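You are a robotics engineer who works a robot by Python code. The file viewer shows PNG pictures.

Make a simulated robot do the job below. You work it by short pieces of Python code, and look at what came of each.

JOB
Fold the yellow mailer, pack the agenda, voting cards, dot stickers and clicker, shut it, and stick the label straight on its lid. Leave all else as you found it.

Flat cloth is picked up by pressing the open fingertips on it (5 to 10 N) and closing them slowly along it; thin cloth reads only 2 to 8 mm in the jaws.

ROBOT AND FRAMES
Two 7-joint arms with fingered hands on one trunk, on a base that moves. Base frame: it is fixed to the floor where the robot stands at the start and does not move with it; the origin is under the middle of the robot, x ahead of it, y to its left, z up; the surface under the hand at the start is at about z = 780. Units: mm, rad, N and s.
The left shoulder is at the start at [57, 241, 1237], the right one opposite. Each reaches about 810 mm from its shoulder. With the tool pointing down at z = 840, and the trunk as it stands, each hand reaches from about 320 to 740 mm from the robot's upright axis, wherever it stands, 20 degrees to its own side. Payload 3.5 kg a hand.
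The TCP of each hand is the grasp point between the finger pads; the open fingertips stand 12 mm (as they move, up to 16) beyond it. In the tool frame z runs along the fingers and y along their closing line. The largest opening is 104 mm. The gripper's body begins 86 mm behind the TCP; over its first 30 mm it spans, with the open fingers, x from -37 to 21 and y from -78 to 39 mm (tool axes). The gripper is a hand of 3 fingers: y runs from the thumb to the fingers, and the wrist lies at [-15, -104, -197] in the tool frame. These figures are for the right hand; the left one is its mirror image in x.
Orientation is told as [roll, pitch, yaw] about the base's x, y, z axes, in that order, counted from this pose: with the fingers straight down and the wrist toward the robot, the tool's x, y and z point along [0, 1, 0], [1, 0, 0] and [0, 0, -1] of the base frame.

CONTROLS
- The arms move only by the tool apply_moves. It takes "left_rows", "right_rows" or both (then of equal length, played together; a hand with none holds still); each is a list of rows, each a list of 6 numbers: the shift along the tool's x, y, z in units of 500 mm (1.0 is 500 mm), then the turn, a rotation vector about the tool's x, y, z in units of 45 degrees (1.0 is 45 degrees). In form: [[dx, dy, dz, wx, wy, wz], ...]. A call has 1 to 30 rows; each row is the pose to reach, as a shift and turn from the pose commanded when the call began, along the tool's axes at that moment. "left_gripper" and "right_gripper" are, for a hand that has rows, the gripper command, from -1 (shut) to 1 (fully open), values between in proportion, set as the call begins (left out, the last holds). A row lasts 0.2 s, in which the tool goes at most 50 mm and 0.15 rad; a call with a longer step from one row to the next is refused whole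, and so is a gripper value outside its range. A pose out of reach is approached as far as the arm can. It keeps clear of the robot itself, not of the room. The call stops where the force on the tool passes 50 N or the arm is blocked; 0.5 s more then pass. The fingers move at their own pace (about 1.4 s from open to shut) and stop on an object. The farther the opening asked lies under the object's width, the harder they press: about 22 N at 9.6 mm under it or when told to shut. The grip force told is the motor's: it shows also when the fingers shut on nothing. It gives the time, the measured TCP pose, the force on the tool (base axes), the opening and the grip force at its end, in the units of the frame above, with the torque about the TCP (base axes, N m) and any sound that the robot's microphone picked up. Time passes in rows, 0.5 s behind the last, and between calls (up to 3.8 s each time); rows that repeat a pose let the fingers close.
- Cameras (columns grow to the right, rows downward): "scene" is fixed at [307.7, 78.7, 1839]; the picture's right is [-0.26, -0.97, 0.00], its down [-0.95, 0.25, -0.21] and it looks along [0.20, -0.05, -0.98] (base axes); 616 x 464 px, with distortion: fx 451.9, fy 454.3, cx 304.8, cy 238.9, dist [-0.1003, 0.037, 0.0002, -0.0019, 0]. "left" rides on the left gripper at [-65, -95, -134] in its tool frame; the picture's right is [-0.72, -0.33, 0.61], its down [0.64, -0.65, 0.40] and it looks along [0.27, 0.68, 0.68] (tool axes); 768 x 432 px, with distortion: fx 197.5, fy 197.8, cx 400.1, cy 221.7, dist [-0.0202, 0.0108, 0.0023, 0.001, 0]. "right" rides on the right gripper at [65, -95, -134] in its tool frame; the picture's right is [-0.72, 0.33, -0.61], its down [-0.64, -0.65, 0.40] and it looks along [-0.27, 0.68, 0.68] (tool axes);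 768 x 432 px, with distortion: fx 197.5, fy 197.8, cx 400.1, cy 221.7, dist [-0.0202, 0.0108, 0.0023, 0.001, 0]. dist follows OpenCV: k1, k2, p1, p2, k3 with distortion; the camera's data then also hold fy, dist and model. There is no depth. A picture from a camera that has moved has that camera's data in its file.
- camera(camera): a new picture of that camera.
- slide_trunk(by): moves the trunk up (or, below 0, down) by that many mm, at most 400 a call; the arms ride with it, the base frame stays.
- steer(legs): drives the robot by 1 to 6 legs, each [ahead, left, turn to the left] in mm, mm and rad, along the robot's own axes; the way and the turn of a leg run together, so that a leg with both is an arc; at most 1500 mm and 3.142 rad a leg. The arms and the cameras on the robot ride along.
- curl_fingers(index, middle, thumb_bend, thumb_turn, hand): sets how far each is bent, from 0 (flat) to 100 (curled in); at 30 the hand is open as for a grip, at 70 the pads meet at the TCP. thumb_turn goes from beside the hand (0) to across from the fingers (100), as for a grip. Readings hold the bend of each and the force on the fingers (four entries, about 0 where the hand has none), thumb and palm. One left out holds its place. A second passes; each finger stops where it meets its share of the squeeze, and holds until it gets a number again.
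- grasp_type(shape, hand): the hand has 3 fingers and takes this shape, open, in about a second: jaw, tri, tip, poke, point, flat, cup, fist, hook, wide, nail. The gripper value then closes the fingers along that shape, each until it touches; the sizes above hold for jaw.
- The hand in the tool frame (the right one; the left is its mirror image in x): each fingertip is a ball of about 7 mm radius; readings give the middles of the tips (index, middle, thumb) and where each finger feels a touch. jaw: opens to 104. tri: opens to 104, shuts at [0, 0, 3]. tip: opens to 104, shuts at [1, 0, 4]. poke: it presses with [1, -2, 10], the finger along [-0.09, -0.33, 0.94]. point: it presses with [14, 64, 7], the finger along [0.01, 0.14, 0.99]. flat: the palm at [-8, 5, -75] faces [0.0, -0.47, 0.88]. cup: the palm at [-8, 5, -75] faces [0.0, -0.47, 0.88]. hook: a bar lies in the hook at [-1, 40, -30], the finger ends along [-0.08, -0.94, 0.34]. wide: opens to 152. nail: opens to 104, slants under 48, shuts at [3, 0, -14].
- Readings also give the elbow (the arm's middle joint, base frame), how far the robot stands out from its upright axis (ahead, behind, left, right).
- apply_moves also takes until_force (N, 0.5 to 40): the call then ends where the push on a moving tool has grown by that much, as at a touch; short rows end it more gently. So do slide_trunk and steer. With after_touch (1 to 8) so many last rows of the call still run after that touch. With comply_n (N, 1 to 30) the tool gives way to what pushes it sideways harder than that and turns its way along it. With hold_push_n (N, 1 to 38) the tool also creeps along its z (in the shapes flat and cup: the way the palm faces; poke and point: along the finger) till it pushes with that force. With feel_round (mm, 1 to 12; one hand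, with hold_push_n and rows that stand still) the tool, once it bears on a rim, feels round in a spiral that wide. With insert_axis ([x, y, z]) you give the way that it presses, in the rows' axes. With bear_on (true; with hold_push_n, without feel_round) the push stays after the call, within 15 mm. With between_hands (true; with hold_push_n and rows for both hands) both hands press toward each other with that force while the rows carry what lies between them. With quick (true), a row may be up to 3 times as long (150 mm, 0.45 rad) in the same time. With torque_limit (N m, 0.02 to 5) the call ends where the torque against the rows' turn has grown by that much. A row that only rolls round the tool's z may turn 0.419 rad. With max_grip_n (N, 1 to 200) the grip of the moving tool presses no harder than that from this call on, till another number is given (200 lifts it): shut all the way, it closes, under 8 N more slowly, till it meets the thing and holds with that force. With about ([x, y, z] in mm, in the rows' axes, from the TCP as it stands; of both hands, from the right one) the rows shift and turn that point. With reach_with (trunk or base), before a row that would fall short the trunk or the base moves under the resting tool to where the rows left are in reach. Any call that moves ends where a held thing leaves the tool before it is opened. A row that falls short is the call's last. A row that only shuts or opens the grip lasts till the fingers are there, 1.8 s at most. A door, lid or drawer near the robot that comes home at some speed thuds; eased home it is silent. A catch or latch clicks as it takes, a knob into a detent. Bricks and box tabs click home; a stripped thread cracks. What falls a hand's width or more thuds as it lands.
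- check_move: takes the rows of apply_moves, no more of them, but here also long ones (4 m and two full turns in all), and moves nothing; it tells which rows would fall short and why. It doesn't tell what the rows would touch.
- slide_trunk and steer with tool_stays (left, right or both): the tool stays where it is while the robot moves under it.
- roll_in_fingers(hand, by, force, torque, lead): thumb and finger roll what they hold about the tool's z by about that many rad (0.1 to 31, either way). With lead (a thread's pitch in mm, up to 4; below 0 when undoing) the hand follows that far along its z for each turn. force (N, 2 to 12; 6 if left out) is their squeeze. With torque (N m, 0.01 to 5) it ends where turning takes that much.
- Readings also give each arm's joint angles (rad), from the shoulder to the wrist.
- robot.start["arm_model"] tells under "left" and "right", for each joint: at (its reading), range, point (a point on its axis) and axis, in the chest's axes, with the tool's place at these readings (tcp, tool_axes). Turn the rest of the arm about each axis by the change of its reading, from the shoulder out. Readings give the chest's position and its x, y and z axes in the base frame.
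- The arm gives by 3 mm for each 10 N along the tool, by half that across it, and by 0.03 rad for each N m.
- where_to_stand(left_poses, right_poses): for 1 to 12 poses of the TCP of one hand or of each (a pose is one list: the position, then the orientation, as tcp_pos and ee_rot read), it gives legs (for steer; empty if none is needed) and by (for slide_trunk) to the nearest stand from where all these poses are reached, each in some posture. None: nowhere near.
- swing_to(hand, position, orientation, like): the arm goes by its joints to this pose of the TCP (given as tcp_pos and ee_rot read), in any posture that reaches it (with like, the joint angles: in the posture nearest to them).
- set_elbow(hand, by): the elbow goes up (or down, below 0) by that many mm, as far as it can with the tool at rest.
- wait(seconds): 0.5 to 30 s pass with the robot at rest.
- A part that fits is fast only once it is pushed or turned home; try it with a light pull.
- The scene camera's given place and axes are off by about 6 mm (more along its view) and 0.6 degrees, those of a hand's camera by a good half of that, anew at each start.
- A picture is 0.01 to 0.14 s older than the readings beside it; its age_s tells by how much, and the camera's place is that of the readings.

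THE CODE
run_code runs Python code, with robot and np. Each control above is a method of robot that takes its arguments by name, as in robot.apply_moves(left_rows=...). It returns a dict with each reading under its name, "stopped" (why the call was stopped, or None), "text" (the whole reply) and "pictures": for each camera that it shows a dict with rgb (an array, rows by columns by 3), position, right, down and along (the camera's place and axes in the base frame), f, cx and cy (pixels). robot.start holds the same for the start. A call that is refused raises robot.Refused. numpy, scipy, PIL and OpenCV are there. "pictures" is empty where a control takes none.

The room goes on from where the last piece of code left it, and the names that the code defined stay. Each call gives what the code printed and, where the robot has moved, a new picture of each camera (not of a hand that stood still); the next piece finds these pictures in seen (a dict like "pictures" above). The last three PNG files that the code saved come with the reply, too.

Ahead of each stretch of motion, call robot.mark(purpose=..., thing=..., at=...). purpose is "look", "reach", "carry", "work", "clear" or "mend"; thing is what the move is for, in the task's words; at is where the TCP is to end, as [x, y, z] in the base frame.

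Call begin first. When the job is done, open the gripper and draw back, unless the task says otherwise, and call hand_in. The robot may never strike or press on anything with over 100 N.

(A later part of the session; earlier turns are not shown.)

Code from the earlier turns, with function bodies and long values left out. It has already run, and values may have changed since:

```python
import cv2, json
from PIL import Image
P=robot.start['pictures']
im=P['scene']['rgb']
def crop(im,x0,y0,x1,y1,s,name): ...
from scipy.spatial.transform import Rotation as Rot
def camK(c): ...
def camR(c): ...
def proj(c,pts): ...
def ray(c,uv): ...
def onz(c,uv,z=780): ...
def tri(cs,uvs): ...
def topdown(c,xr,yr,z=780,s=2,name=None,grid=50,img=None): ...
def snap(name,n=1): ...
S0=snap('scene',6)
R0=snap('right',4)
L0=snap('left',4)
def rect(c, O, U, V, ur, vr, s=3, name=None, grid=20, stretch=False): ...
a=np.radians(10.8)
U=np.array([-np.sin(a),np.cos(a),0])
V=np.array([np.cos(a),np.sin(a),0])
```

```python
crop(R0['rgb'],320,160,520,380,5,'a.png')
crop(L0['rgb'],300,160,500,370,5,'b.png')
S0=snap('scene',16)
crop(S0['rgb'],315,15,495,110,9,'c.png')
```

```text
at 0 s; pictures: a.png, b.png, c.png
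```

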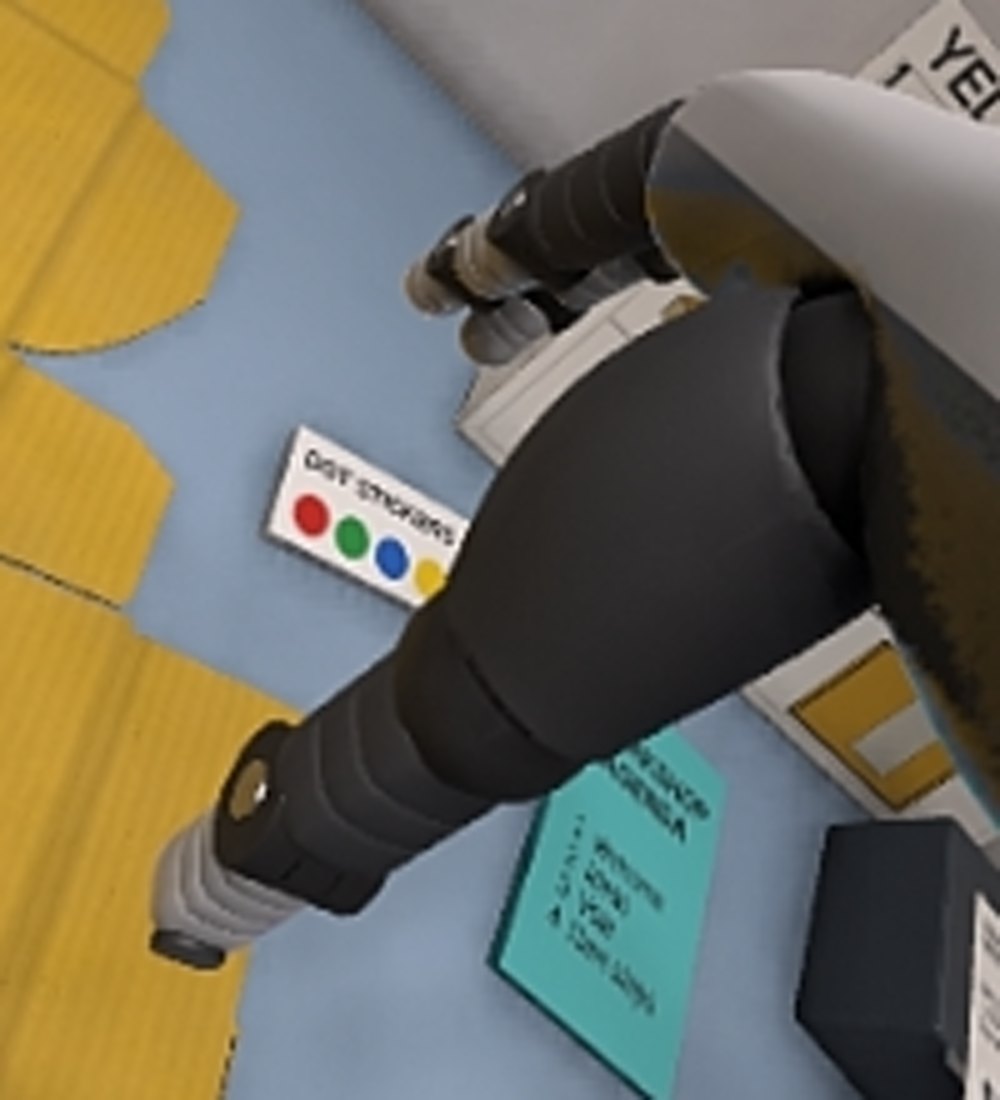

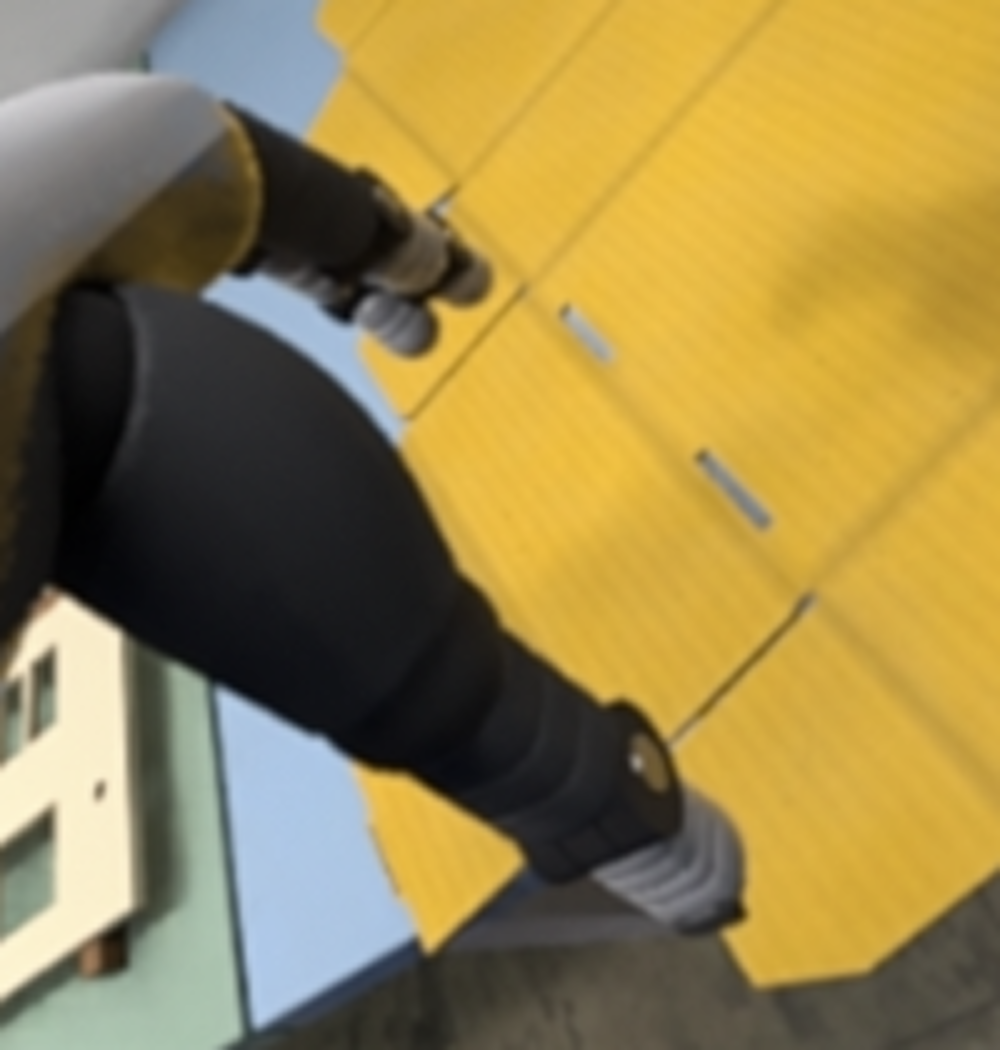

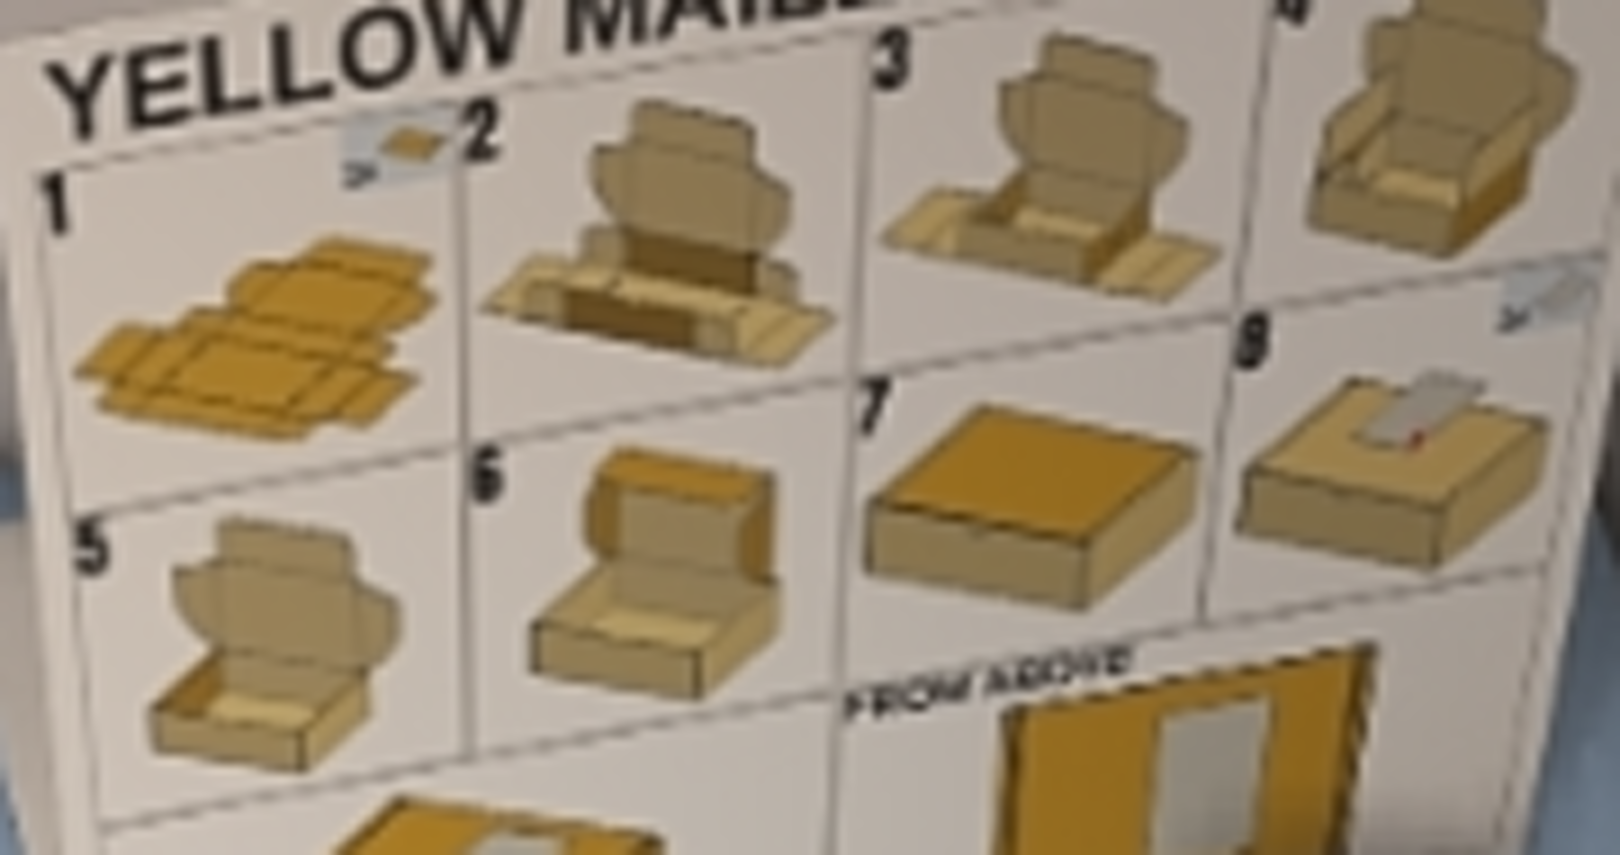

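```python
from scipy.optimize import least_squares
from scipy.spatial.transform import Slerp
from scipy.ndimage import map_coordinates, gaussian_filter
RT0=np.array([[0,1,0],[1,0,0],[0,0,-1.]]).T
def rpy2R(r): return Rot.from_euler('xyz',r).as_matrix()@RT0
def R2rpy(R): return Rot.from_matrix(R@RT0.T).as_euler('xyz')
def rv(v): return Rot.from_rotvec(v).as_matrix()
def Rz(a): return rv([0,0,a])
d2r=np.pi/180
# ---- box model; box frame: X=v (ahead), Y=u (left), Z up from the table top. flat coords (v,u)
TH=2.0
PAN={}
def addp(n,par,poly,h0=None,ax=None): PAN[n]=dict(par=par,poly=np.array(poly,float),h0=None if h0 is None else np.array([h0[0],h0[1],TH/2]),ax=None if ax is None else np.array(ax,float))
addp('floor',None,[(-80,-124),(80,-124),(80,124),(-80,124)])
addp('front','floor',[(-80,-121),(-80,121),(-157,121),(-157,11),(-149,8),(-146,0),(-149,-8),(-157,-11),(-157,-121)],(-80,0),(0,1,0))
addp('back','floor',[(80,-121),(156,-121),(156,121),(80,121)],(80,0),(0,-1,0))
addp('lid','back',[(156,-113),(310,-113),(310,113),(156,113)],(156,0),(0,-1,0))
addp('tuck','lid',[(310,-108),(362,-108),(374,-103),(379,-91),(379,91),(374,103),(362,108),(310,108)],(310,0),(0,-1,0))
for s,S in ((1,'L'),(-1,'R')):
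    m=lambda L:[(a,b*s) for a,b in L]
    addp('fe'+S,'front',m([(-84,121),(-84,192),(-88,196),(-138.5,196),(-151,172),(-154,121)]),(0,121*s),(s,0,0))
    addp('be'+S,'back',m([(84,121),(84,192),(88,196),(138,196),(150,172),(153,121)]),(0,121*s),(s,0,0))
    addp('side'+S,'floor',m([(-81,124),(81,124),(81,200),(-81,200)]),(0,124*s),(s,0,0))
    addp('strip'+S,'side'+S,m([(-77.5,200),(77.5,200),(77.5,207),(-77.5,207)]),(0,200*s),(s,0,0))
    addp('in'+S,'strip'+S,m([(-77.5,207),(77.5,207),(75,281),(57,281),(55,284.5),(30,284.5),(28,281),(-28,281),(-30,284.5),(-55,284.5),(-57,281),(-75,281)]),(0,207*s),(s,0,0))
    addp('wing'+S,'lid',m([(158,113),(160,124),(168,139),(187,157),(223,179),(281,179),(303,113)]),(0,113*s),(s,0,0))
def boxT(pose):
    T=np.eye(4); T[:3,:3]=Rz(pose[3])@(rv([pose[4],pose[5],0]) if len(pose)>4 else np.eye(3)); T[:3,3]=pose[:3]; return T
def panT(ang,pose):
    Ts={}
    for n,p in PAN.items():
        if p['par'] is None: Ts[n]=boxT(pose); continue
        R=rv(p['ax']*ang.get(n,0)*d2r); T=np.eye(4); T[:3,:3]=R; T[:3,3]=p['h0']-R@p['h0']; Ts[n]=Ts[p['par']]@T
    return Ts
def ap(T,p): p=np.asarray(p,float); return p@T[:3,:3].T+T[:3,3]
def panpoly(n,Ts,h=TH/2): q=PAN[n]['poly']; return ap(Ts[n],np.c_[q,np.full(len(q),h)])
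SLOTS=[np.array([(a*26,b*115.5),(a*59,b*115.5),(a*59,b*120.7),(a*26,b*120.7)]) for a in (1,-1) for b in (1,-1)]
def overlay(c,ang,pose,name=None,s=2,roi=None,extra=[],only=None):
    Ts=panT(ang,pose); im=c['rgb']
    x0,y0,x1,y1=roi or (0,0,im.shape[1],im.shape[0])
    o=np.ascontiguousarray(cv2.resize(im[y0:y1,x0:x1],None,fx=s,fy=s,interpolation=cv2.INTER_CUBIC))
    polys=[panpoly(n,Ts) for n in PAN if only is None or n in only]+[ap(Ts['floor'],np.c_[q,np.full(4,TH)]) for q in SLOTS]+list(extra)
    for q in polys:
        pts=np.concatenate([np.linspace(q[i],q[(i+1)%len(q)],8) for i in range(len(q))])
        uv=(proj(c,pts)-[x0,y0]+0.5)*s-0.5
        for a,b in zip(uv[:-1],uv[1:]):
            if np.all(np.isfinite([a,b])) and np.abs([a,b]).max()<5000: cv2.line(o,tuple((a*16).astype(int)),tuple((b*16).astype(int)),(255,0,60),1,cv2.LINE_AA,4)
    if name: Image.fromarray(o).save(name)
    return o
overlay(S0,{},[466.5,184.5,780,10.8*d2r],'a.png',4,(110,115,370,385))
overlay(R0,{},[457,197,780,10.8*d2r],'b.png',3,(0,70,420,432))
overlay(L0,{},[467,196,780,10.8*d2r],'c.png',3,(340,0,768,370))
```

```text
at 0 s; pictures: a.png, b.png, c.png
```

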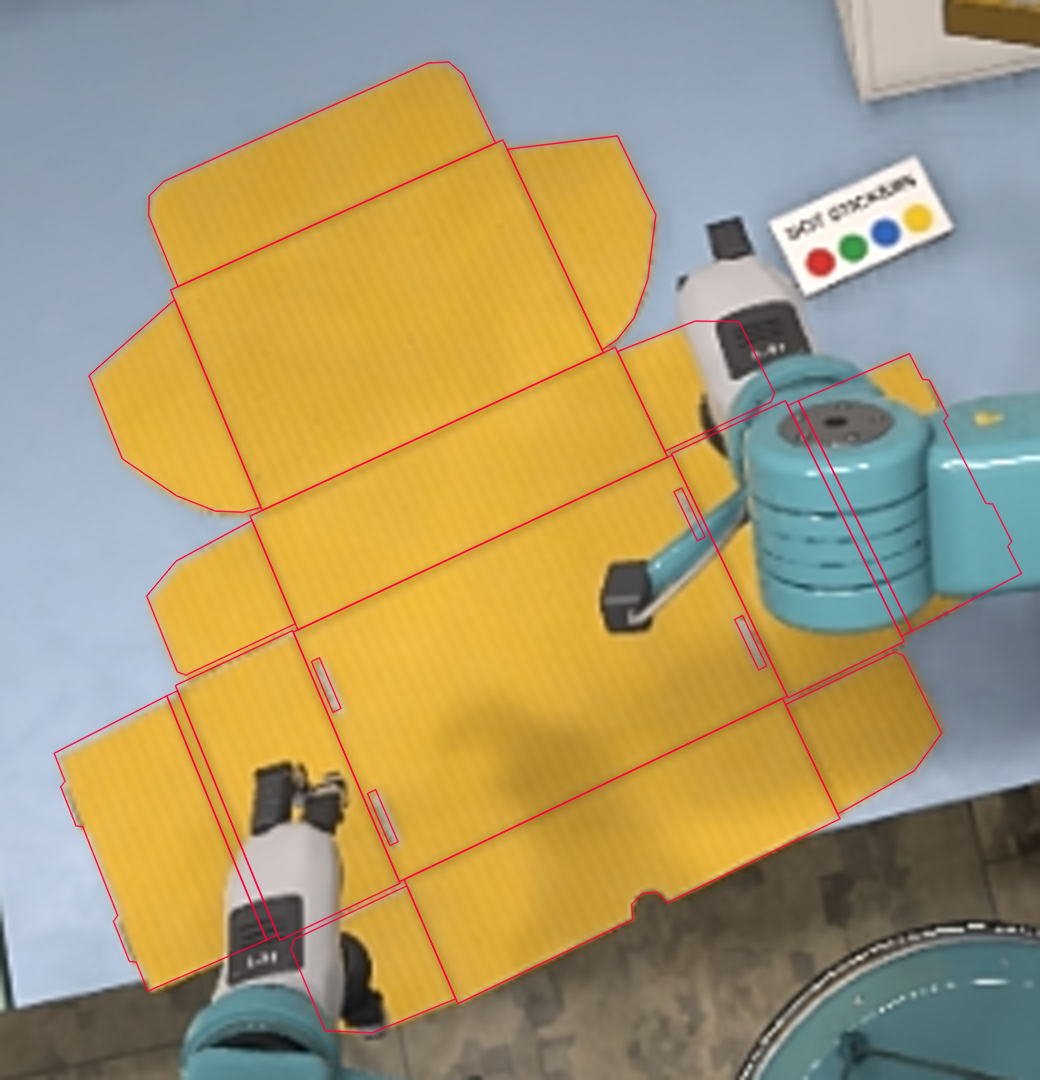

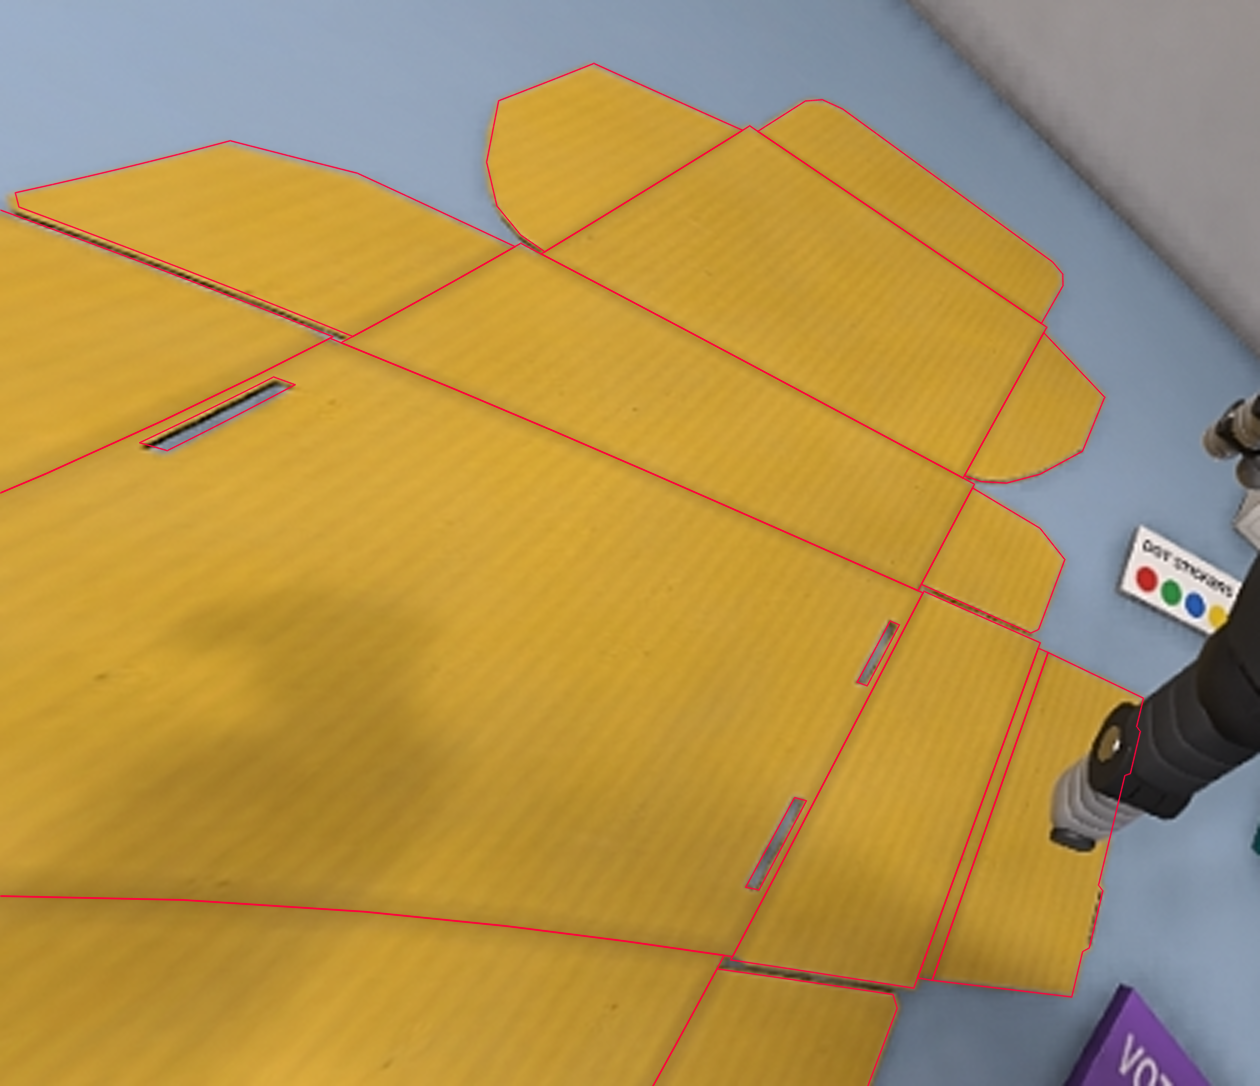

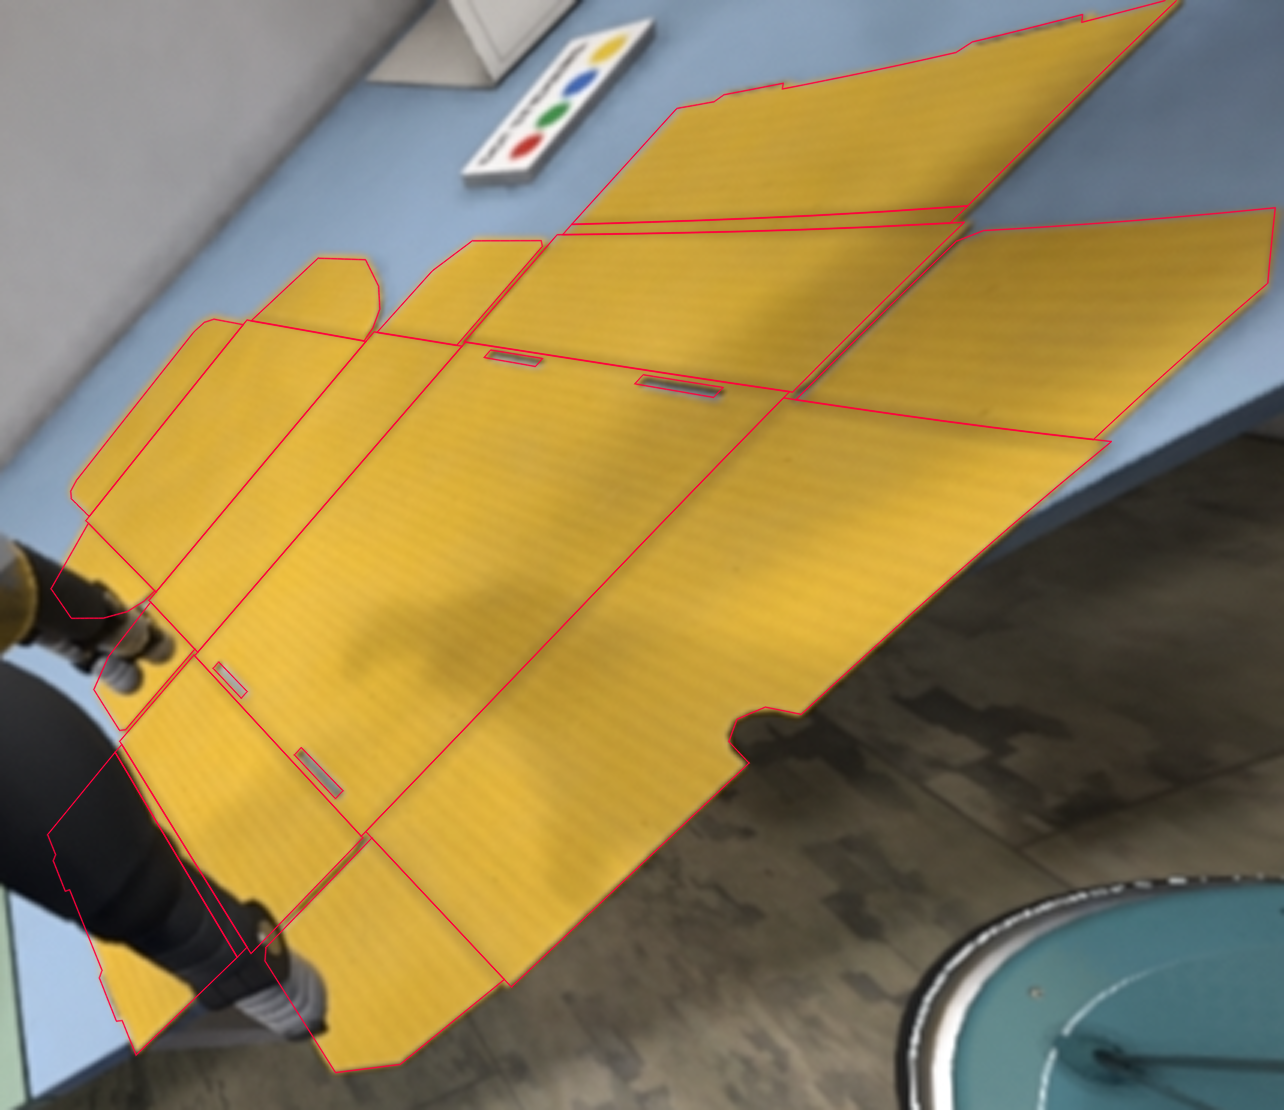

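```python
# ---------- camera corrections (mount errors), applied in the camera's own axes
CAL={k:np.zeros(6) for k in ('scene','left','right')}
def corr(c,name,d=None):
    d=CAL[name] if d is None else d
    c=dict(c.get('raw',c)); raw=dict(c); R=camR(c)
    c['position']=np.array(c['position'])+R.T@d[:3]
    R2=(R.T@rv(d[3:])).T
    c['right'],c['down'],c['along']=R2; c['raw']=raw; c['name']=name; return c
def yel(im):
    f=im.astype(float); return ((f[...,0]+f[...,1])/2-f[...,2])/(f.sum(2)/3+20)
def outline_samples(step=8):
    out=[]
    for n,p in PAN.items():
        q=p['poly']
        for i in range(len(q)):
            a,b=q[i],q[(i+1)%len(q)]; L=np.linalg.norm(b-a)
            if L<14: continue
            if n.startswith('wing') and max(a[0],b[0])<224: continue
            t=(b-a)/L
            for s in np.arange(5,L-4,step):
                m=a+t*s; nn=np.array([t[1],-t[0]])
                if cv2.pointPolygonTest(q.astype(np.float32),tuple(m+nn*1.0),False)>0: nn=-nn
                if any(cv2.pointPolygonTest(P['poly'].astype(np.float32),tuple(m+nn*d),False)>0 for P in PAN.values() for d in (2,6,9)): continue
                out.append((n,m,nn,t))
    return out
OS=outline_samples()
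def measure_edges(c,ang,pose,w=5,pans=None):
    Y=yel(c['rgb']); Ts=panT(ang,pose); res=[]
    for n,m,nn,t in OS:
        if pans and n not in pans: continue
        P=ap(Ts[n],[[*m,TH*0.75],[*(m+t),TH*0.75],[*(m+nn),TH*0.75]]); uv=proj(c,P)
        if not np.all(np.isfinite(uv)) or not(8<uv[0,0]<Y.shape[1]-8 and 8<uv[0,1]<Y.shape[0]-8): continue
        tt=uv[1]-uv[0]; tt/=np.linalg.norm(tt); N=np.array([tt[1],-tt[0]])
        if N@(uv[2]-uv[0])<0: N=-N
        s=np.arange(-w,w+.01,0.25); pts=uv[0]+s[:,None]*N
        y=np.mean([map_coordinates(Y,[(pts+k*tt)[:,1],(pts+k*tt)[:,0]],order=1) for k in (-1,0,1)],0)
        hi,lo=y[:4].mean(),y[-4:].mean()
        if hi<0.6 or lo>0.3: continue
        if c['rgb'][int(pts[-1,1]),int(pts[-1,0])].max()<60: continue
        th=(hi+lo)/2; k=np.where((y[:-1]>=th)&(y[1:]<th))[0]
        if len(k)!=1: continue
        k=k[0]; s0=s[k]+0.25*(y[k]-th)/(y[k]-y[k+1])
        res.append((n,m,uv[0]+s0*N,N))
    return res
def edge_res(c,E,ang,pose,sc=(1,1)):
    if not E: return np.zeros(0)
    Ts=panT(ang,pose)
    P=np.array([ap(Ts[n],[m[0]*sc[0],m[1]*sc[1],TH*0.75]) for n,m,_,_ in E]); uv=proj(c,P)
    return np.einsum('ij,ij->i',uv-np.array([e[2] for e in E]),np.array([e[3] for e in E]))
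VIEWS=[('scene',S0,measure_edges(S0,{},[466.5,184.5,780,10.8*d2r])),('right',R0,measure_edges(R0,{},[457,197,780,10.8*d2r])),('left',L0,measure_edges(L0,{},[467,196,780,10.8*d2r]))]
def bundle(VIEWS,z0=780,zs=3):
    def f(x):
        r=[]; d={'scene':x[6:12],'left':x[12:18],'right':x[18:24]}
        for nm,c,E in VIEWS: r.append(edge_res(corr(c,nm,d[nm]),E,{},x[:4],x[4:6])/0.5)
        r+= [x[6:9]/[4,4,7],x[9:12]/0.007,x[12:15]/2.2,x[15:18]/0.004,x[18:21]/2.2,x[21:24]/0.004,[(x[2]-z0)/zs],(x[4:6]-1)/0.01]
        return np.concatenate(r)
    x0=np.r_[461,195,780,10.8*d2r,1,1,np.zeros(18)]
    s=least_squares(f,x0,loss='soft_l1',f_scale=2,x_scale=np.r_[1,1,1,.003,.003,.003,np.tile([1,1,1,.003,.003,.003],3)])
    return s
np.set_printoptions(precision=3,suppress=True,linewidth=160)
s=bundle(VIEWS); print([len(v[2]) for v in VIEWS], np.std(s.fun)); print(s.x[:6]); print(s.x[6:].reshape(3,6)*[1,1,1,57.3,57.3,57.3])
print(np.sqrt(np.diag(np.linalg.inv(s.jac.T@s.jac)))[:6])
# ---------- arm model
AM=robot.start['arm_model']
def fk(h,q,allp=False):
    m=AM[h]; T=np.eye(4); pts=[];axs=[]
    for i in range(7):
        p=np.array(m['point'][i]);a=np.array(m['axis'][i]);a=a/np.linalg.norm(a)
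        pts.append(ap(T,p)); axs.append(T[:3,:3]@a)
        R=rv(a*(q[i]-m['at'][i])); Ti=np.eye(4);Ti[:3,:3]=R;Ti[:3,3]=p-R@p; T=T@Ti
    p=ap(T,m['tcp']); R=T[:3,:3]@np.array(m['tool_axes']).T
    return (p,R,np.array(pts),np.array(axs)) if allp else (p,R)
for h in AM:
    p,R,pts,axs=fk(h,AM[h]['at'],True); print(h,(pts-p)@R, axs@R)
```

```text
[164, 121, 151] 0.6811823750525161
[458.813 194.941 780.159   0.189   0.994   0.995]
[[-6.626 -2.566  1.739 -0.658 -0.153  0.286]
 [ 1.247  3.268 -3.613 -0.265  0.308 -0.151]
 [ 1.998 -0.97   2.952 -0.208 -0.12   0.089]]
[1.968 1.861 2.057 0.003 0.005 0.005]
left [[-132.4   -295.198 -327.273]
 [ -65.4   -295.198 -327.273]
 [ -13.2   -317.738 -256.815]
 [ 111.4   -342.392  -85.847]
 [  89.1   -254.405 -108.546]
 [  15.1   -104.429 -197.237]
 [  15.1    -71.357 -153.317]] [[-1.     0.     0.   ]
 [ 0.     0.953  0.304]
 [-0.576  0.249 -0.778]
 [-0.811 -0.055  0.583]
 [ 0.391 -0.792  0.469]
 [-0.92  -0.314  0.236]
 [ 0.    -0.602 -0.799]]
right [[-223.771 -470.76  -234.362]
 [-290.771 -470.733 -234.335]
 [-298.233 -381.527 -220.964]
 [-286.845 -170.884 -191.026]
 [-202.43  -130.511 -190.034]
 [ -15.024 -104.518 -197.287]
 [ -15.093  -71.433 -153.282]] [[-1.     0.     0.   ]
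 [ 0.    -0.149  0.989]
 [-0.082  0.986  0.148]
 [-0.058  0.144 -0.988]
 [ 0.99   0.137 -0.038]
 [-0.133  0.792 -0.597]
 [-0.     0.602  0.799]]
at 0 s; pictures: none, as the robot has not moved
```

```python
for k,i in (('scene',6),('left',12),('right',18)): CAL[k]=s.x[i:i+6].copy()
BOX=np.array([458.8,194.9,780,0.189])
ST=robot.start
def B(v,u,z,pose=None): return ap(boxT(BOX if pose is None else pose),[v,u,z])
def ori(yaw=0,pitch=0,roll=0,spin=0,base=None):
    b=BOX[3] if base is None else base
    return Rz(b+yaw*d2r)@rv([0,-pitch*d2r,0])@rv([roll*d2r,0,0])@RT0@Rz(spin*d2r)
def chestT(st=None):
    st=st or ST; T=np.eye(4); T[:3,:3]=np.array(st['chest axes']).T; T[:3,3]=st['chest position']; return T
def ik(h,p,R,Tc,q0=None,wq=0.3):
    rg=np.array(AM[h]['range']); Ti=np.linalg.inv(Tc); pc=ap(Ti,p); Rc=Ti[:3,:3]@R
    q0=np.array(AM[h]['at'] if q0 is None else q0); mid=rg.mean(1); half=(rg[:,1]-rg[:,0])/2
    def f(q):
        pp,RR=fk(h,q); return np.r_[(pp-pc),200*Rot.from_matrix(RR@Rc.T).as_rotvec(),wq*(q-q0),1.0*((q-mid)/half)**3]
    s=least_squares(f,np.clip(q0,rg[:,0]+.06,rg[:,1]-.06),bounds=(rg[:,0]+.05,rg[:,1]-.05),max_nfev=60)
    _,_,pts,_=fk(h,s.x,True)
    return s.x,np.linalg.norm(s.fun[:6]),ap(Tc,pts[3]),ap(Tc,pts[5])
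def tipat(pt,R,off): return np.array(pt)-R@np.array(off,float)
TH_=[0,-59.4,2]; FI=[0,58.5,3.5]
KL=[];KR=[]
R_=ori(-30,45); KL.append(('A push',tipat(B(-140,70,-12),R_,TH_),R_))
R_=ori(0,0); KL.append(('pinch',B(-80,20,50),R_)); KL.append(('pinch up',B(-80,20,130),R_)); KL.append(('hold',B(-75,60,12),R_))
R_=ori(-70,0); KL.append(('earL',tipat(B(70,130,45),R_,FI),R_)); KL.append(('inL',tipat(B(0,100,25),R_,FI),R_))
R_=ori(30,0); KR.append(('A hold',B(20,-60,12),R_))
R_=ori(0,0,72,40); print(R_); KR.append(('back0',tipat(B(180,-95,12),R_,FI),R_))
R_=ori(0,0,65,0); KR.append(('back120',tipat(B(35,-95,95),R_,FI),R_))
R_=ori(70,20); KR.append(('flap0',tipat(B(-20,-260,10),R_,FI),R_))
R_=ori(80,0); KR.append(('flap1',tipat(B(0,-60,90),R_,FI),R_)); KR.append(('flap2',tipat(B(0,-105,25),R_,FI),R_))
pl=lambda K:[list(map(float,np.r_[p,R2rpy(R)])) for _,p,R in K]
print(robot.where_to_stand(left_poses=pl(KL),right_poses=pl(KR))['text'])
for D,dz in ((480,0),(480,-90),(450,-60)):
    Tb=np.eye(4);Tb[:3,:3]=Rz(BOX[3]);Tb[:3,3]=[*B(-D,0,0)[:2],dz]; Tc=Tb@chestT()
    print('D',D,dz)
    for h,K in (('left',KL),('right',KR)):
        for n,p,R in K:
            q,e,el,w=ik(h,p,R,Tc,[0.6,0.7,-0.6,1.8,0.5,-1.0,0.7]); Ti=np.linalg.inv(Tb); print(h,n,round(e,1),q.round(2),(ap(Ti,el)+[0,0,dz]).round(),(ap(Ti,w)+[0,0,dz]).round())
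```

```text
[[ 0.587  0.79  -0.179]
 [ 0.353 -0.051  0.934]
 [ 0.729 -0.611 -0.309]]
legs: [[0.0, 75.0, 0.0], [0.0, 0.0, 0.262]]
by: -100.0
D 480 0
left A push 0.0 [-0.05  0.54 -0.87  1.86 -1.54 -0.4   1.82] [ 33. 377. 967.] [198. 169. 877.]
left pinch 0.0 [ 0.41  0.18 -0.99  1.93 -0.19 -1.59  0.98] [163. 270. 954.] [ 296.   35. 1027.]
left pinch up 0.0 [ 1.02  0.33 -1.42  2.09  0.33 -1.8   1.5 ] [ 294.  311. 1062.] [ 296.   35. 1107.]
left hold 0.0 [ 0.34  0.29 -0.94  1.9  -0.17 -1.44  0.98] [144. 304. 953.] [301.  75. 989.]
left earL 0.0 [ 0.8   0.55 -0.76  1.27  1.32 -1.14 -0.92] [ 246.  382. 1046.] [ 508.  288. 1026.]
left inL 0.0 [ 0.65  0.66 -0.85  1.6   1.23 -1.01 -0.69] [ 205.  410. 1033.] [ 438.  258. 1006.]
right A hold 0.0 [ 0.7   0.4  -1.03  1.57  0.43 -0.99  0.47] [ 232. -334. 1007.] [ 417. -125.  989.]
right back0 0.0 [ 0.76  0.22 -0.47  0.84  1.27 -0.84  0.81] [ 258. -294. 1016.] [ 525. -257.  943.]
right back120 0.0 [ 0.18  0.62 -0.5   1.75  1.45 -0.46  0.36] [ 103. -405.  986.] [ 352. -283.  946.]
right flap0 0.0 [ 0.36  0.77 -0.39  1.14  1.92 -1.15 -1.68] [ 140. -442. 1026.] [ 398. -474.  923.]
right flap1 0.0 [ 0.85  0.62 -0.92  1.62  1.34 -1.17 -0.71] [ 247. -396. 1059.] [ 467. -223. 1071.]
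right flap2 0.0 [ 0.7   0.61 -0.82  1.46  1.35 -1.13 -0.97] [ 220. -397. 1034.] [ 467. -268. 1006.]
D 480 -90
left A push 0.0 [-0.26  0.4  -0.56  2.21 -0.44 -0.3   0.56] [-21. 344. 872.] [198. 169. 877.]
left pinch 0.0 [ 1.16  0.34 -1.52  2.11  0.43 -1.77  1.61] [ 314.  313. 1003.] [ 296.   35. 1027.]
left pinch up 0.0 [ 1.67  0.31 -1.71  2.19  0.87 -1.66  1.89] [ 353.  307. 1142.] [ 296.   35. 1107.]
left hold 0.0 [ 0.65  0.38 -1.1   2.12  0.08 -1.73  1.15] [218. 329. 906.] [301.  75. 989.]
left earL 0.0 [ 0.95  0.66 -0.82  1.47  1.41 -1.23 -0.72] [258. 410. 996.] [ 508.  288. 1026.]
left inL 0.0 [ 0.81  0.77 -0.87  1.79  1.3  -1.13 -0.5 ] [223. 435. 983.] [ 438.  258. 1006.]
right A hold 0.0 [ 0.88  0.48 -1.08  1.78  0.57 -1.2   0.58] [ 263. -357.  957.] [ 417. -125.  989.]
right back0 0.0 [ 0.77  0.35 -0.53  1.2   1.18 -0.96  1.18] [ 256. -331.  936.] [ 525. -257.  943.]
right back120 0.0 [ 0.23  0.7  -0.42  2.01  1.17 -0.6   0.82] [ 114. -426.  914.] [ 352. -283.  946.]
right flap0 0.0 [ 0.34  0.97 -0.39  1.46  2.   -1.09 -1.43] [ 124. -484.  979.] [ 398. -474.  923.]
right flap1 0.0 [ 1.05  0.68 -0.95  1.75  1.45 -1.26 -0.55] [ 268. -412. 1014.] [ 467. -223. 1071.]
right flap2 0.0 [ 0.86  0.73 -0.86  1.66  1.44 -1.22 -0.77] [ 235. -425.  985.] [ 467. -268. 1006.]
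D 450 -60
left A push 0.0 [-0.42  0.3  -0.48  2.15 -0.31 -0.13  0.31] [-67. 318. 911.] [168. 169. 877.]
left pinch 0.0 [ 0.35  0.09 -0.93  2.14 -0.27 -1.81  0.84] [147. 246. 887.] [ 266.   35. 1027.]
left pinch up 0.0 [ 1.59  0.28 -1.77  2.26  0.78 -1.72  1.99] [ 353.  298. 1147.] [ 266.   35. 1107.]
left hold 0.0 [ 0.24  0.21 -0.84  2.14 -0.24 -1.65  0.82] [118. 284. 883.] [271.  75. 989.]
left earL 0.0 [ 0.84  0.71 -0.81  1.58  1.37 -1.17 -0.7 ] [ 233.  422. 1010.] [ 478.  288. 1026.]
left inL 0.0 [ 0.7   0.81 -0.88  1.87  1.24 -1.06 -0.48] [ 199.  444. 1002.] [ 408.  258. 1006.]
right A hold 0.0 [ 0.76  0.49 -1.07  1.85  0.46 -1.18  0.6 ] [ 238. -361.  965.] [ 387. -125.  989.]
right back0 0.0 [ 0.65  0.38 -0.52  1.3   1.15 -0.92  1.18] [ 228. -339.  946.] [ 495. -257.  943.]
right back120 0.0 [ 0.16  0.79 -0.52  2.04  1.15 -0.43  0.82] [  94. -445.  956.] [ 322. -283.  946.]
right flap0 0.0 [ 0.18  0.94 -0.29  1.5   1.97 -1.08 -1.49] [  98. -480.  995.] [ 368. -474.  923.]
right flap1 0.0 [ 0.94  0.73 -0.95  1.85  1.39 -1.21 -0.52] [ 246. -424. 1027.] [ 437. -223. 1071.]
right flap2 0.0 [ 0.74  0.77 -0.85  1.75  1.38 -1.15 -0.76] [ 211. -434. 1001.] [ 437. -268. 1006.]
at 0 s; pictures: scene
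```

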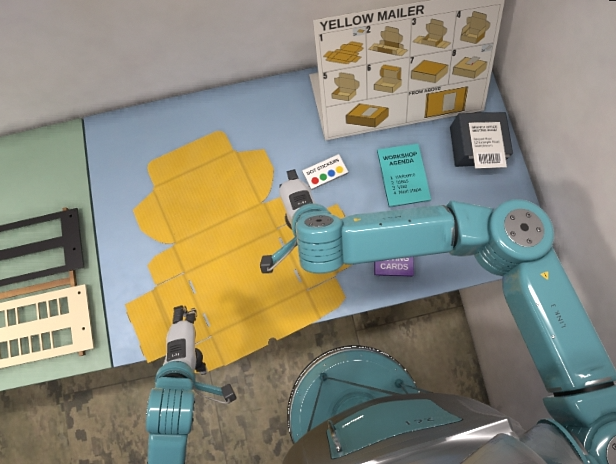

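```python
LOG=[]
def upd(r,show=True):
    global ST
    ST={**ST,**r}; LOG.append({k:v for k,v in r.items() if k!='pictures'})
    if show: brief()
    return r
def pose(h): return np.array(ST[h+'_tcp_pos'],float),rpy2R(ST[h+'_ee_rot'])
def toB(p): return ap(np.linalg.inv(boxT(BOX)),p)
def tips(h): p,R=pose(h); return p+np.array(ST[h+'_fingertips'])@R.T
def brief():
    print('t',ST['t'],'stopped:',ST['stopped'], {k:v for k,v in LOG[-1].items() if 'sound' in k or 'heard' in k})
    for h in ('left','right'):
        print(' ',h[0],'box',toB(ST[h+'_tcp_pos']).round(1),'rot',np.round(ST[h+'_ee_rot'],2),'F',ST[h+'_contact_force'],'T',ST[h+'_ft_torque'],'open',ST[h+'_opening'],'grip',ST[h+'_grasp_force'],'ff',ST[h+'_finger forces'],'q',np.round(ST[h+'_joint angles'],2))
def leg_to(x,y,th):
    x0,y0,t0=ST['robot x, y, heading']; d=Rz(-t0)[:2,:2]@[x-x0,y-y0]; a=th-t0
    Vm=np.eye(2) if abs(a)<1e-4 else np.array([[np.sin(a),-(1-np.cos(a))],[1-np.cos(a),np.sin(a)]])/a
    return [*map(float,np.linalg.solve(Vm,d)),float(a)]
g=B(-480,0,0); leg=leg_to(g[0],g[1],BOX[3]); print(leg)
robot.mark(purpose='reach',thing='yellow mailer',at=[float(x) for x in ST['right_tcp_pos']])
r=upd(robot.steer(legs=[leg],tool_stays='both')); print(r['text'])
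```

```text
[-3.480316994411621, 106.49534842567796, 0.186]
t 3.0 stopped: None {}
  l box [-84.6 128.7 129.3] rot [-0.    0.    0.01] F [-0.2, 0.4, 0.1] T [-0.02, 0.02, 0.0] open 103.5 grip 0.2 ff [0.0, 0.1, 0.1, 0.1, 0.0, 0.0] q [ 0.24  0.3  -0.51  2.33  0.09 -1.69  0.45]
  r box [  40.8 -154.5  222.4] rot [0.   0.   0.01] F [-0.3, 0.2, -0.5] T [0.0, 0.02, 0.02] open 103.8 grip 0.1 ff [0.1, 0.0, 0.0, 0.0, 0.0, 0.1] q [ 1.48  0.68 -1.47  1.96  0.79 -1.53  1.45]
t: 3.0
left_tcp_pos: [351.5, 305.4, 909.3]
left_ee_rot: [-0.001, 0.002, 0.008]
left_contact_force: [-0.2, 0.4, 0.1]
left_ft_torque: [-0.02, 0.02, 0.0]
left_opening: 103.5
left_grasp_force: 0.2
left_shape: jaw
left_bend: [30.0, 30.0, 30.0, 97.0]
left_finger forces: [0.0, 0.1, 0.1, 0.1, 0.0, 0.0]
left_fingertips: [[-5.6, 58.5, 2.9], [11.4, 58.5, 3.8], [0.0, -59.4, 1.4]]
left_joint angles: [0.243, 0.302, -0.51, 2.325, 0.087, -1.691, 0.454]
left_elbow: [46.6, 438.4, 952.6]
right_tcp_pos: [527.9, 50.8, 1002.4]
right_ee_rot: [0.001, 0.0, 0.006]
right_contact_force: [-0.3, 0.2, -0.5]
right_ft_torque: [0.0, 0.02, 0.02]
right_opening: 103.8
right_grasp_force: 0.1
right_shape: jaw
right_bend: [30.0, 30.0, 30.0, 97.0]
right_finger forces: [0.1, 0.0, 0.0, 0.0, 0.0, 0.1]
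right_fingertips: [[6.0, 57.4, 3.0], [-11.2, 59.0, 4.2], [0.4, -59.0, 2.4]]
right_joint angles: [1.485, 0.677, -1.47, 1.957, 0.787, -1.531, 1.454]
right_elbow: [363.4, -240.4, 1193.0]
trunk travel left (down, up): [-333.0, 421.0]
robot x, y, heading: [-17.3, 101.6, 0.194]
stands out: [596.0, 240.0, 385.0, 470.0]
chest position: [23.2, 110.7, 1238.7]
chest axes: [[0.9768, 0.188, -0.1023], [-0.189, 0.982, -0.0001], [0.1004, 0.0194, 0.9948]]
at 3 s; pictures: scene
```

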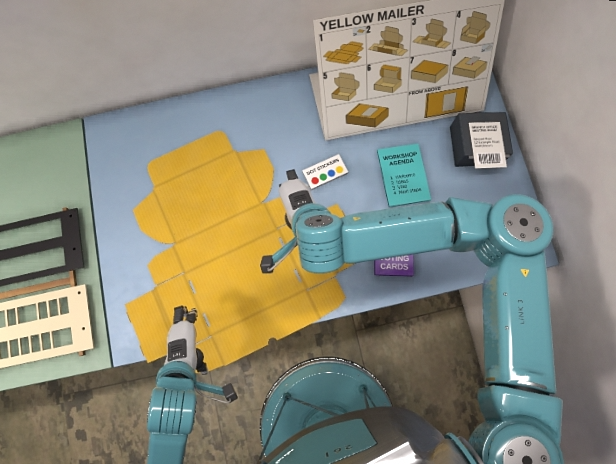

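```python
def rlog(R): return Rot.from_matrix(R).as_rotvec()
def mix(a,b,t): return (a[0]+(b[0]-a[0])*t, a[1]@rv(rlog(a[1].T@b[1])*t))
def chaikin(W,k):
    for _ in range(k):
        if len(W)<3: break
        N=[W[0]]
        for i in range(len(W)-1):
            if i>0: N.append(mix(W[i],W[i+1],.25))
            if i<len(W)-2: N.append(mix(W[i],W[i+1],.75))
        W=N+[W[-1]]
    return W
def plen(W,v,w):
    return np.r_[0,np.cumsum([max(np.linalg.norm(b[0]-a[0])/v,np.linalg.norm(rlog(a[1].T@b[1]))/w,1e-6) for a,b in zip(W[:-1],W[1:])])]
def profile(n):
    if n<=2: return np.arange(1,n+1)/n
    k=np.ones(n); k[0]=0.6; k[-1]=0.45
    if n>5: k[0]=0.45;k[1]=0.85;k[-2]=0.75;k[-1]=0.35
    return np.cumsum(k)/k.sum()
def nrows(L):
    n=1
    while np.max(np.diff(np.r_[0,profile(n)]))*L>1: n+=1
    return n
def resample(W,s,n):
    out=[]
    for t in profile(n)*s[-1]:
        i=min(np.searchsorted(s,t,'right')-1,len(W)-2); out.append(mix(W[i],W[i+1],min(1,(t-s[i])/(s[i+1]-s[i]))))
    return out
def torows(P0,W): return [[*map(float,P0[1].T@(p-P0[0])/500),*map(float,rlog(P0[1].T@R)/(np.pi/4))] for p,R in W]
def plan(left=None,right=None,v=42,w=0.135,sm=2,hold=0,nmin=1):
    paths={h:chaikin([pose(h)]+[(np.array(p,float),R) for p,R in W],sm) for h,W in (('left',left),('right',right)) if W}
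    S={h:plen(W,v,w) for h,W in paths.items()}; n=max(nmin,max(nrows(s[-1]) for s in S.values()))
    out={h:resample(W,S[h],n) for h,W in paths.items()}
    return {h:W+[W[-1]]*hold for h,W in out.items()}
def check(PL):
    n=len(next(iter(PL.values()))); idx=list(range(n)) if n<=30 else list(np.linspace(0,n-1,30).round().astype(int))
    r=robot.check_move(**{h+'_rows':torows(pose(h),[W[i] for i in idx]) for h,W in PL.items()}); return r
PICS=[]
def run(PL,show=True,**kw):
    n=len(next(iter(PL.values()))); parts=int(np.ceil(n/30)); cuts=np.linspace(0,n,parts+1).round().astype(int); P0={h:pose(h) for h in PL}
    for a,b in zip(cuts[:-1],cuts[1:]):
        r=robot.apply_moves(**{h+'_rows':torows(P0[h],W[a:b]) for h,W in PL.items()},**kw); upd(r,False)
        P0={h:W[b-1] for h,W in PL.items()}
        if r['stopped']: break
    if show:
        brief(); ex=[l for l in r['text'].split('\n') if not any(l.startswith(k) for k in ('t:','left_','right_','trunk','robot x','stands','chest'))]
        if ex: print('  >>',ex)
    return r
def mark(purpose,thing,PL,h=None):
    h=h or next(iter(PL)); robot.mark(purpose=purpose,thing=thing,at=[round(float(x),1) for x in PL[h][-1][0]])
def cam(n,k=3): return corr(snap(n,k),n)
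RL=ori(-25,48); RR=ori(45,0)
PL=plan(left=[(tipat(B(-195,90,50),ori(-18,30),TH_),ori(-18,30)),(tipat(B(-183,75,-5),RL,TH_),RL)],right=[(B(28,-70,90),ori(35,0)),(B(25,-60,24),RR)])
print(len(PL['left']),check(PL)['text'])
```

```text
9 every row is in reach
left fingertips at the last pose, as now bent (base frame): [[340.0, 209.0, 862.0], [346.0, 225.0, 862.0], [265.0, 234.0, 776.0]]
right fingertips at the last pose, as now bent (base frame): [[523.0, 192.0, 801.0], [537.0, 183.0, 800.0], [462.0, 92.0, 802.0]]
at 3 s; pictures: scene
```

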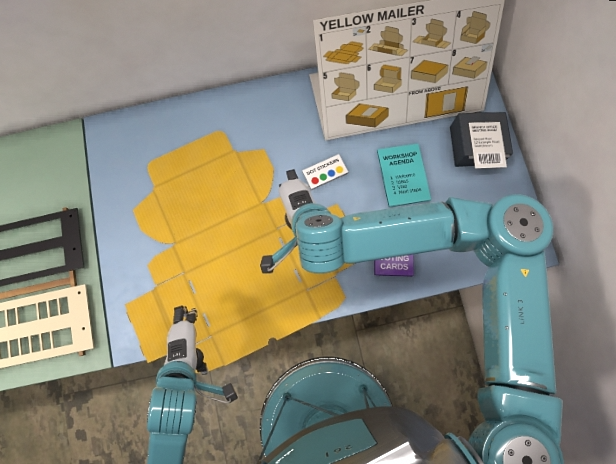

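```python
mark('reach','yellow mailer',PL)
r=run(PL)
S1,R1,L1=cam('scene',6),cam('right'),cam('left')
overlay(R1,{},BOX,'a.png',2); overlay(L1,{},BOX,'b.png',2); overlay(S1,{},BOX,'c.png',3,(100,100,540,464))
```

```text
t 5.3 stopped: None {}
  l box [-149.3   58.4   40.4] rot [ 0.   -0.84 -0.25] F [0.0, 0.8, -0.3] T [0.02, 0.01, 0.01] open 103.7 grip 0.1 ff [0.1, 0.0, 0.1, 0.0, 0.0, 0.0] q [-0.57 -0.06 -0.21  1.92 -1.06  0.33  0.83]
  r box [ 24.4 -59.3  22.7] rot [0.   0.   0.98] F [0.0, 0.2, -0.9] T [-0.03, -0.03, -0.02] open 103.5 grip 0.1 ff [0.1, 0.0, 0.0, 0.0, 0.0, 0.0] q [ 1.24  0.5  -1.75  1.5   0.83 -0.59  0.57]
  >> ["left joints allow a turn about the tool's z of: [3.84, 0.0]", "right joints allow a turn about the tool's z of: [2.443, -0.175]"]
at 5 s; pictures: scene, right, left, a.png, b.png, c.png
```

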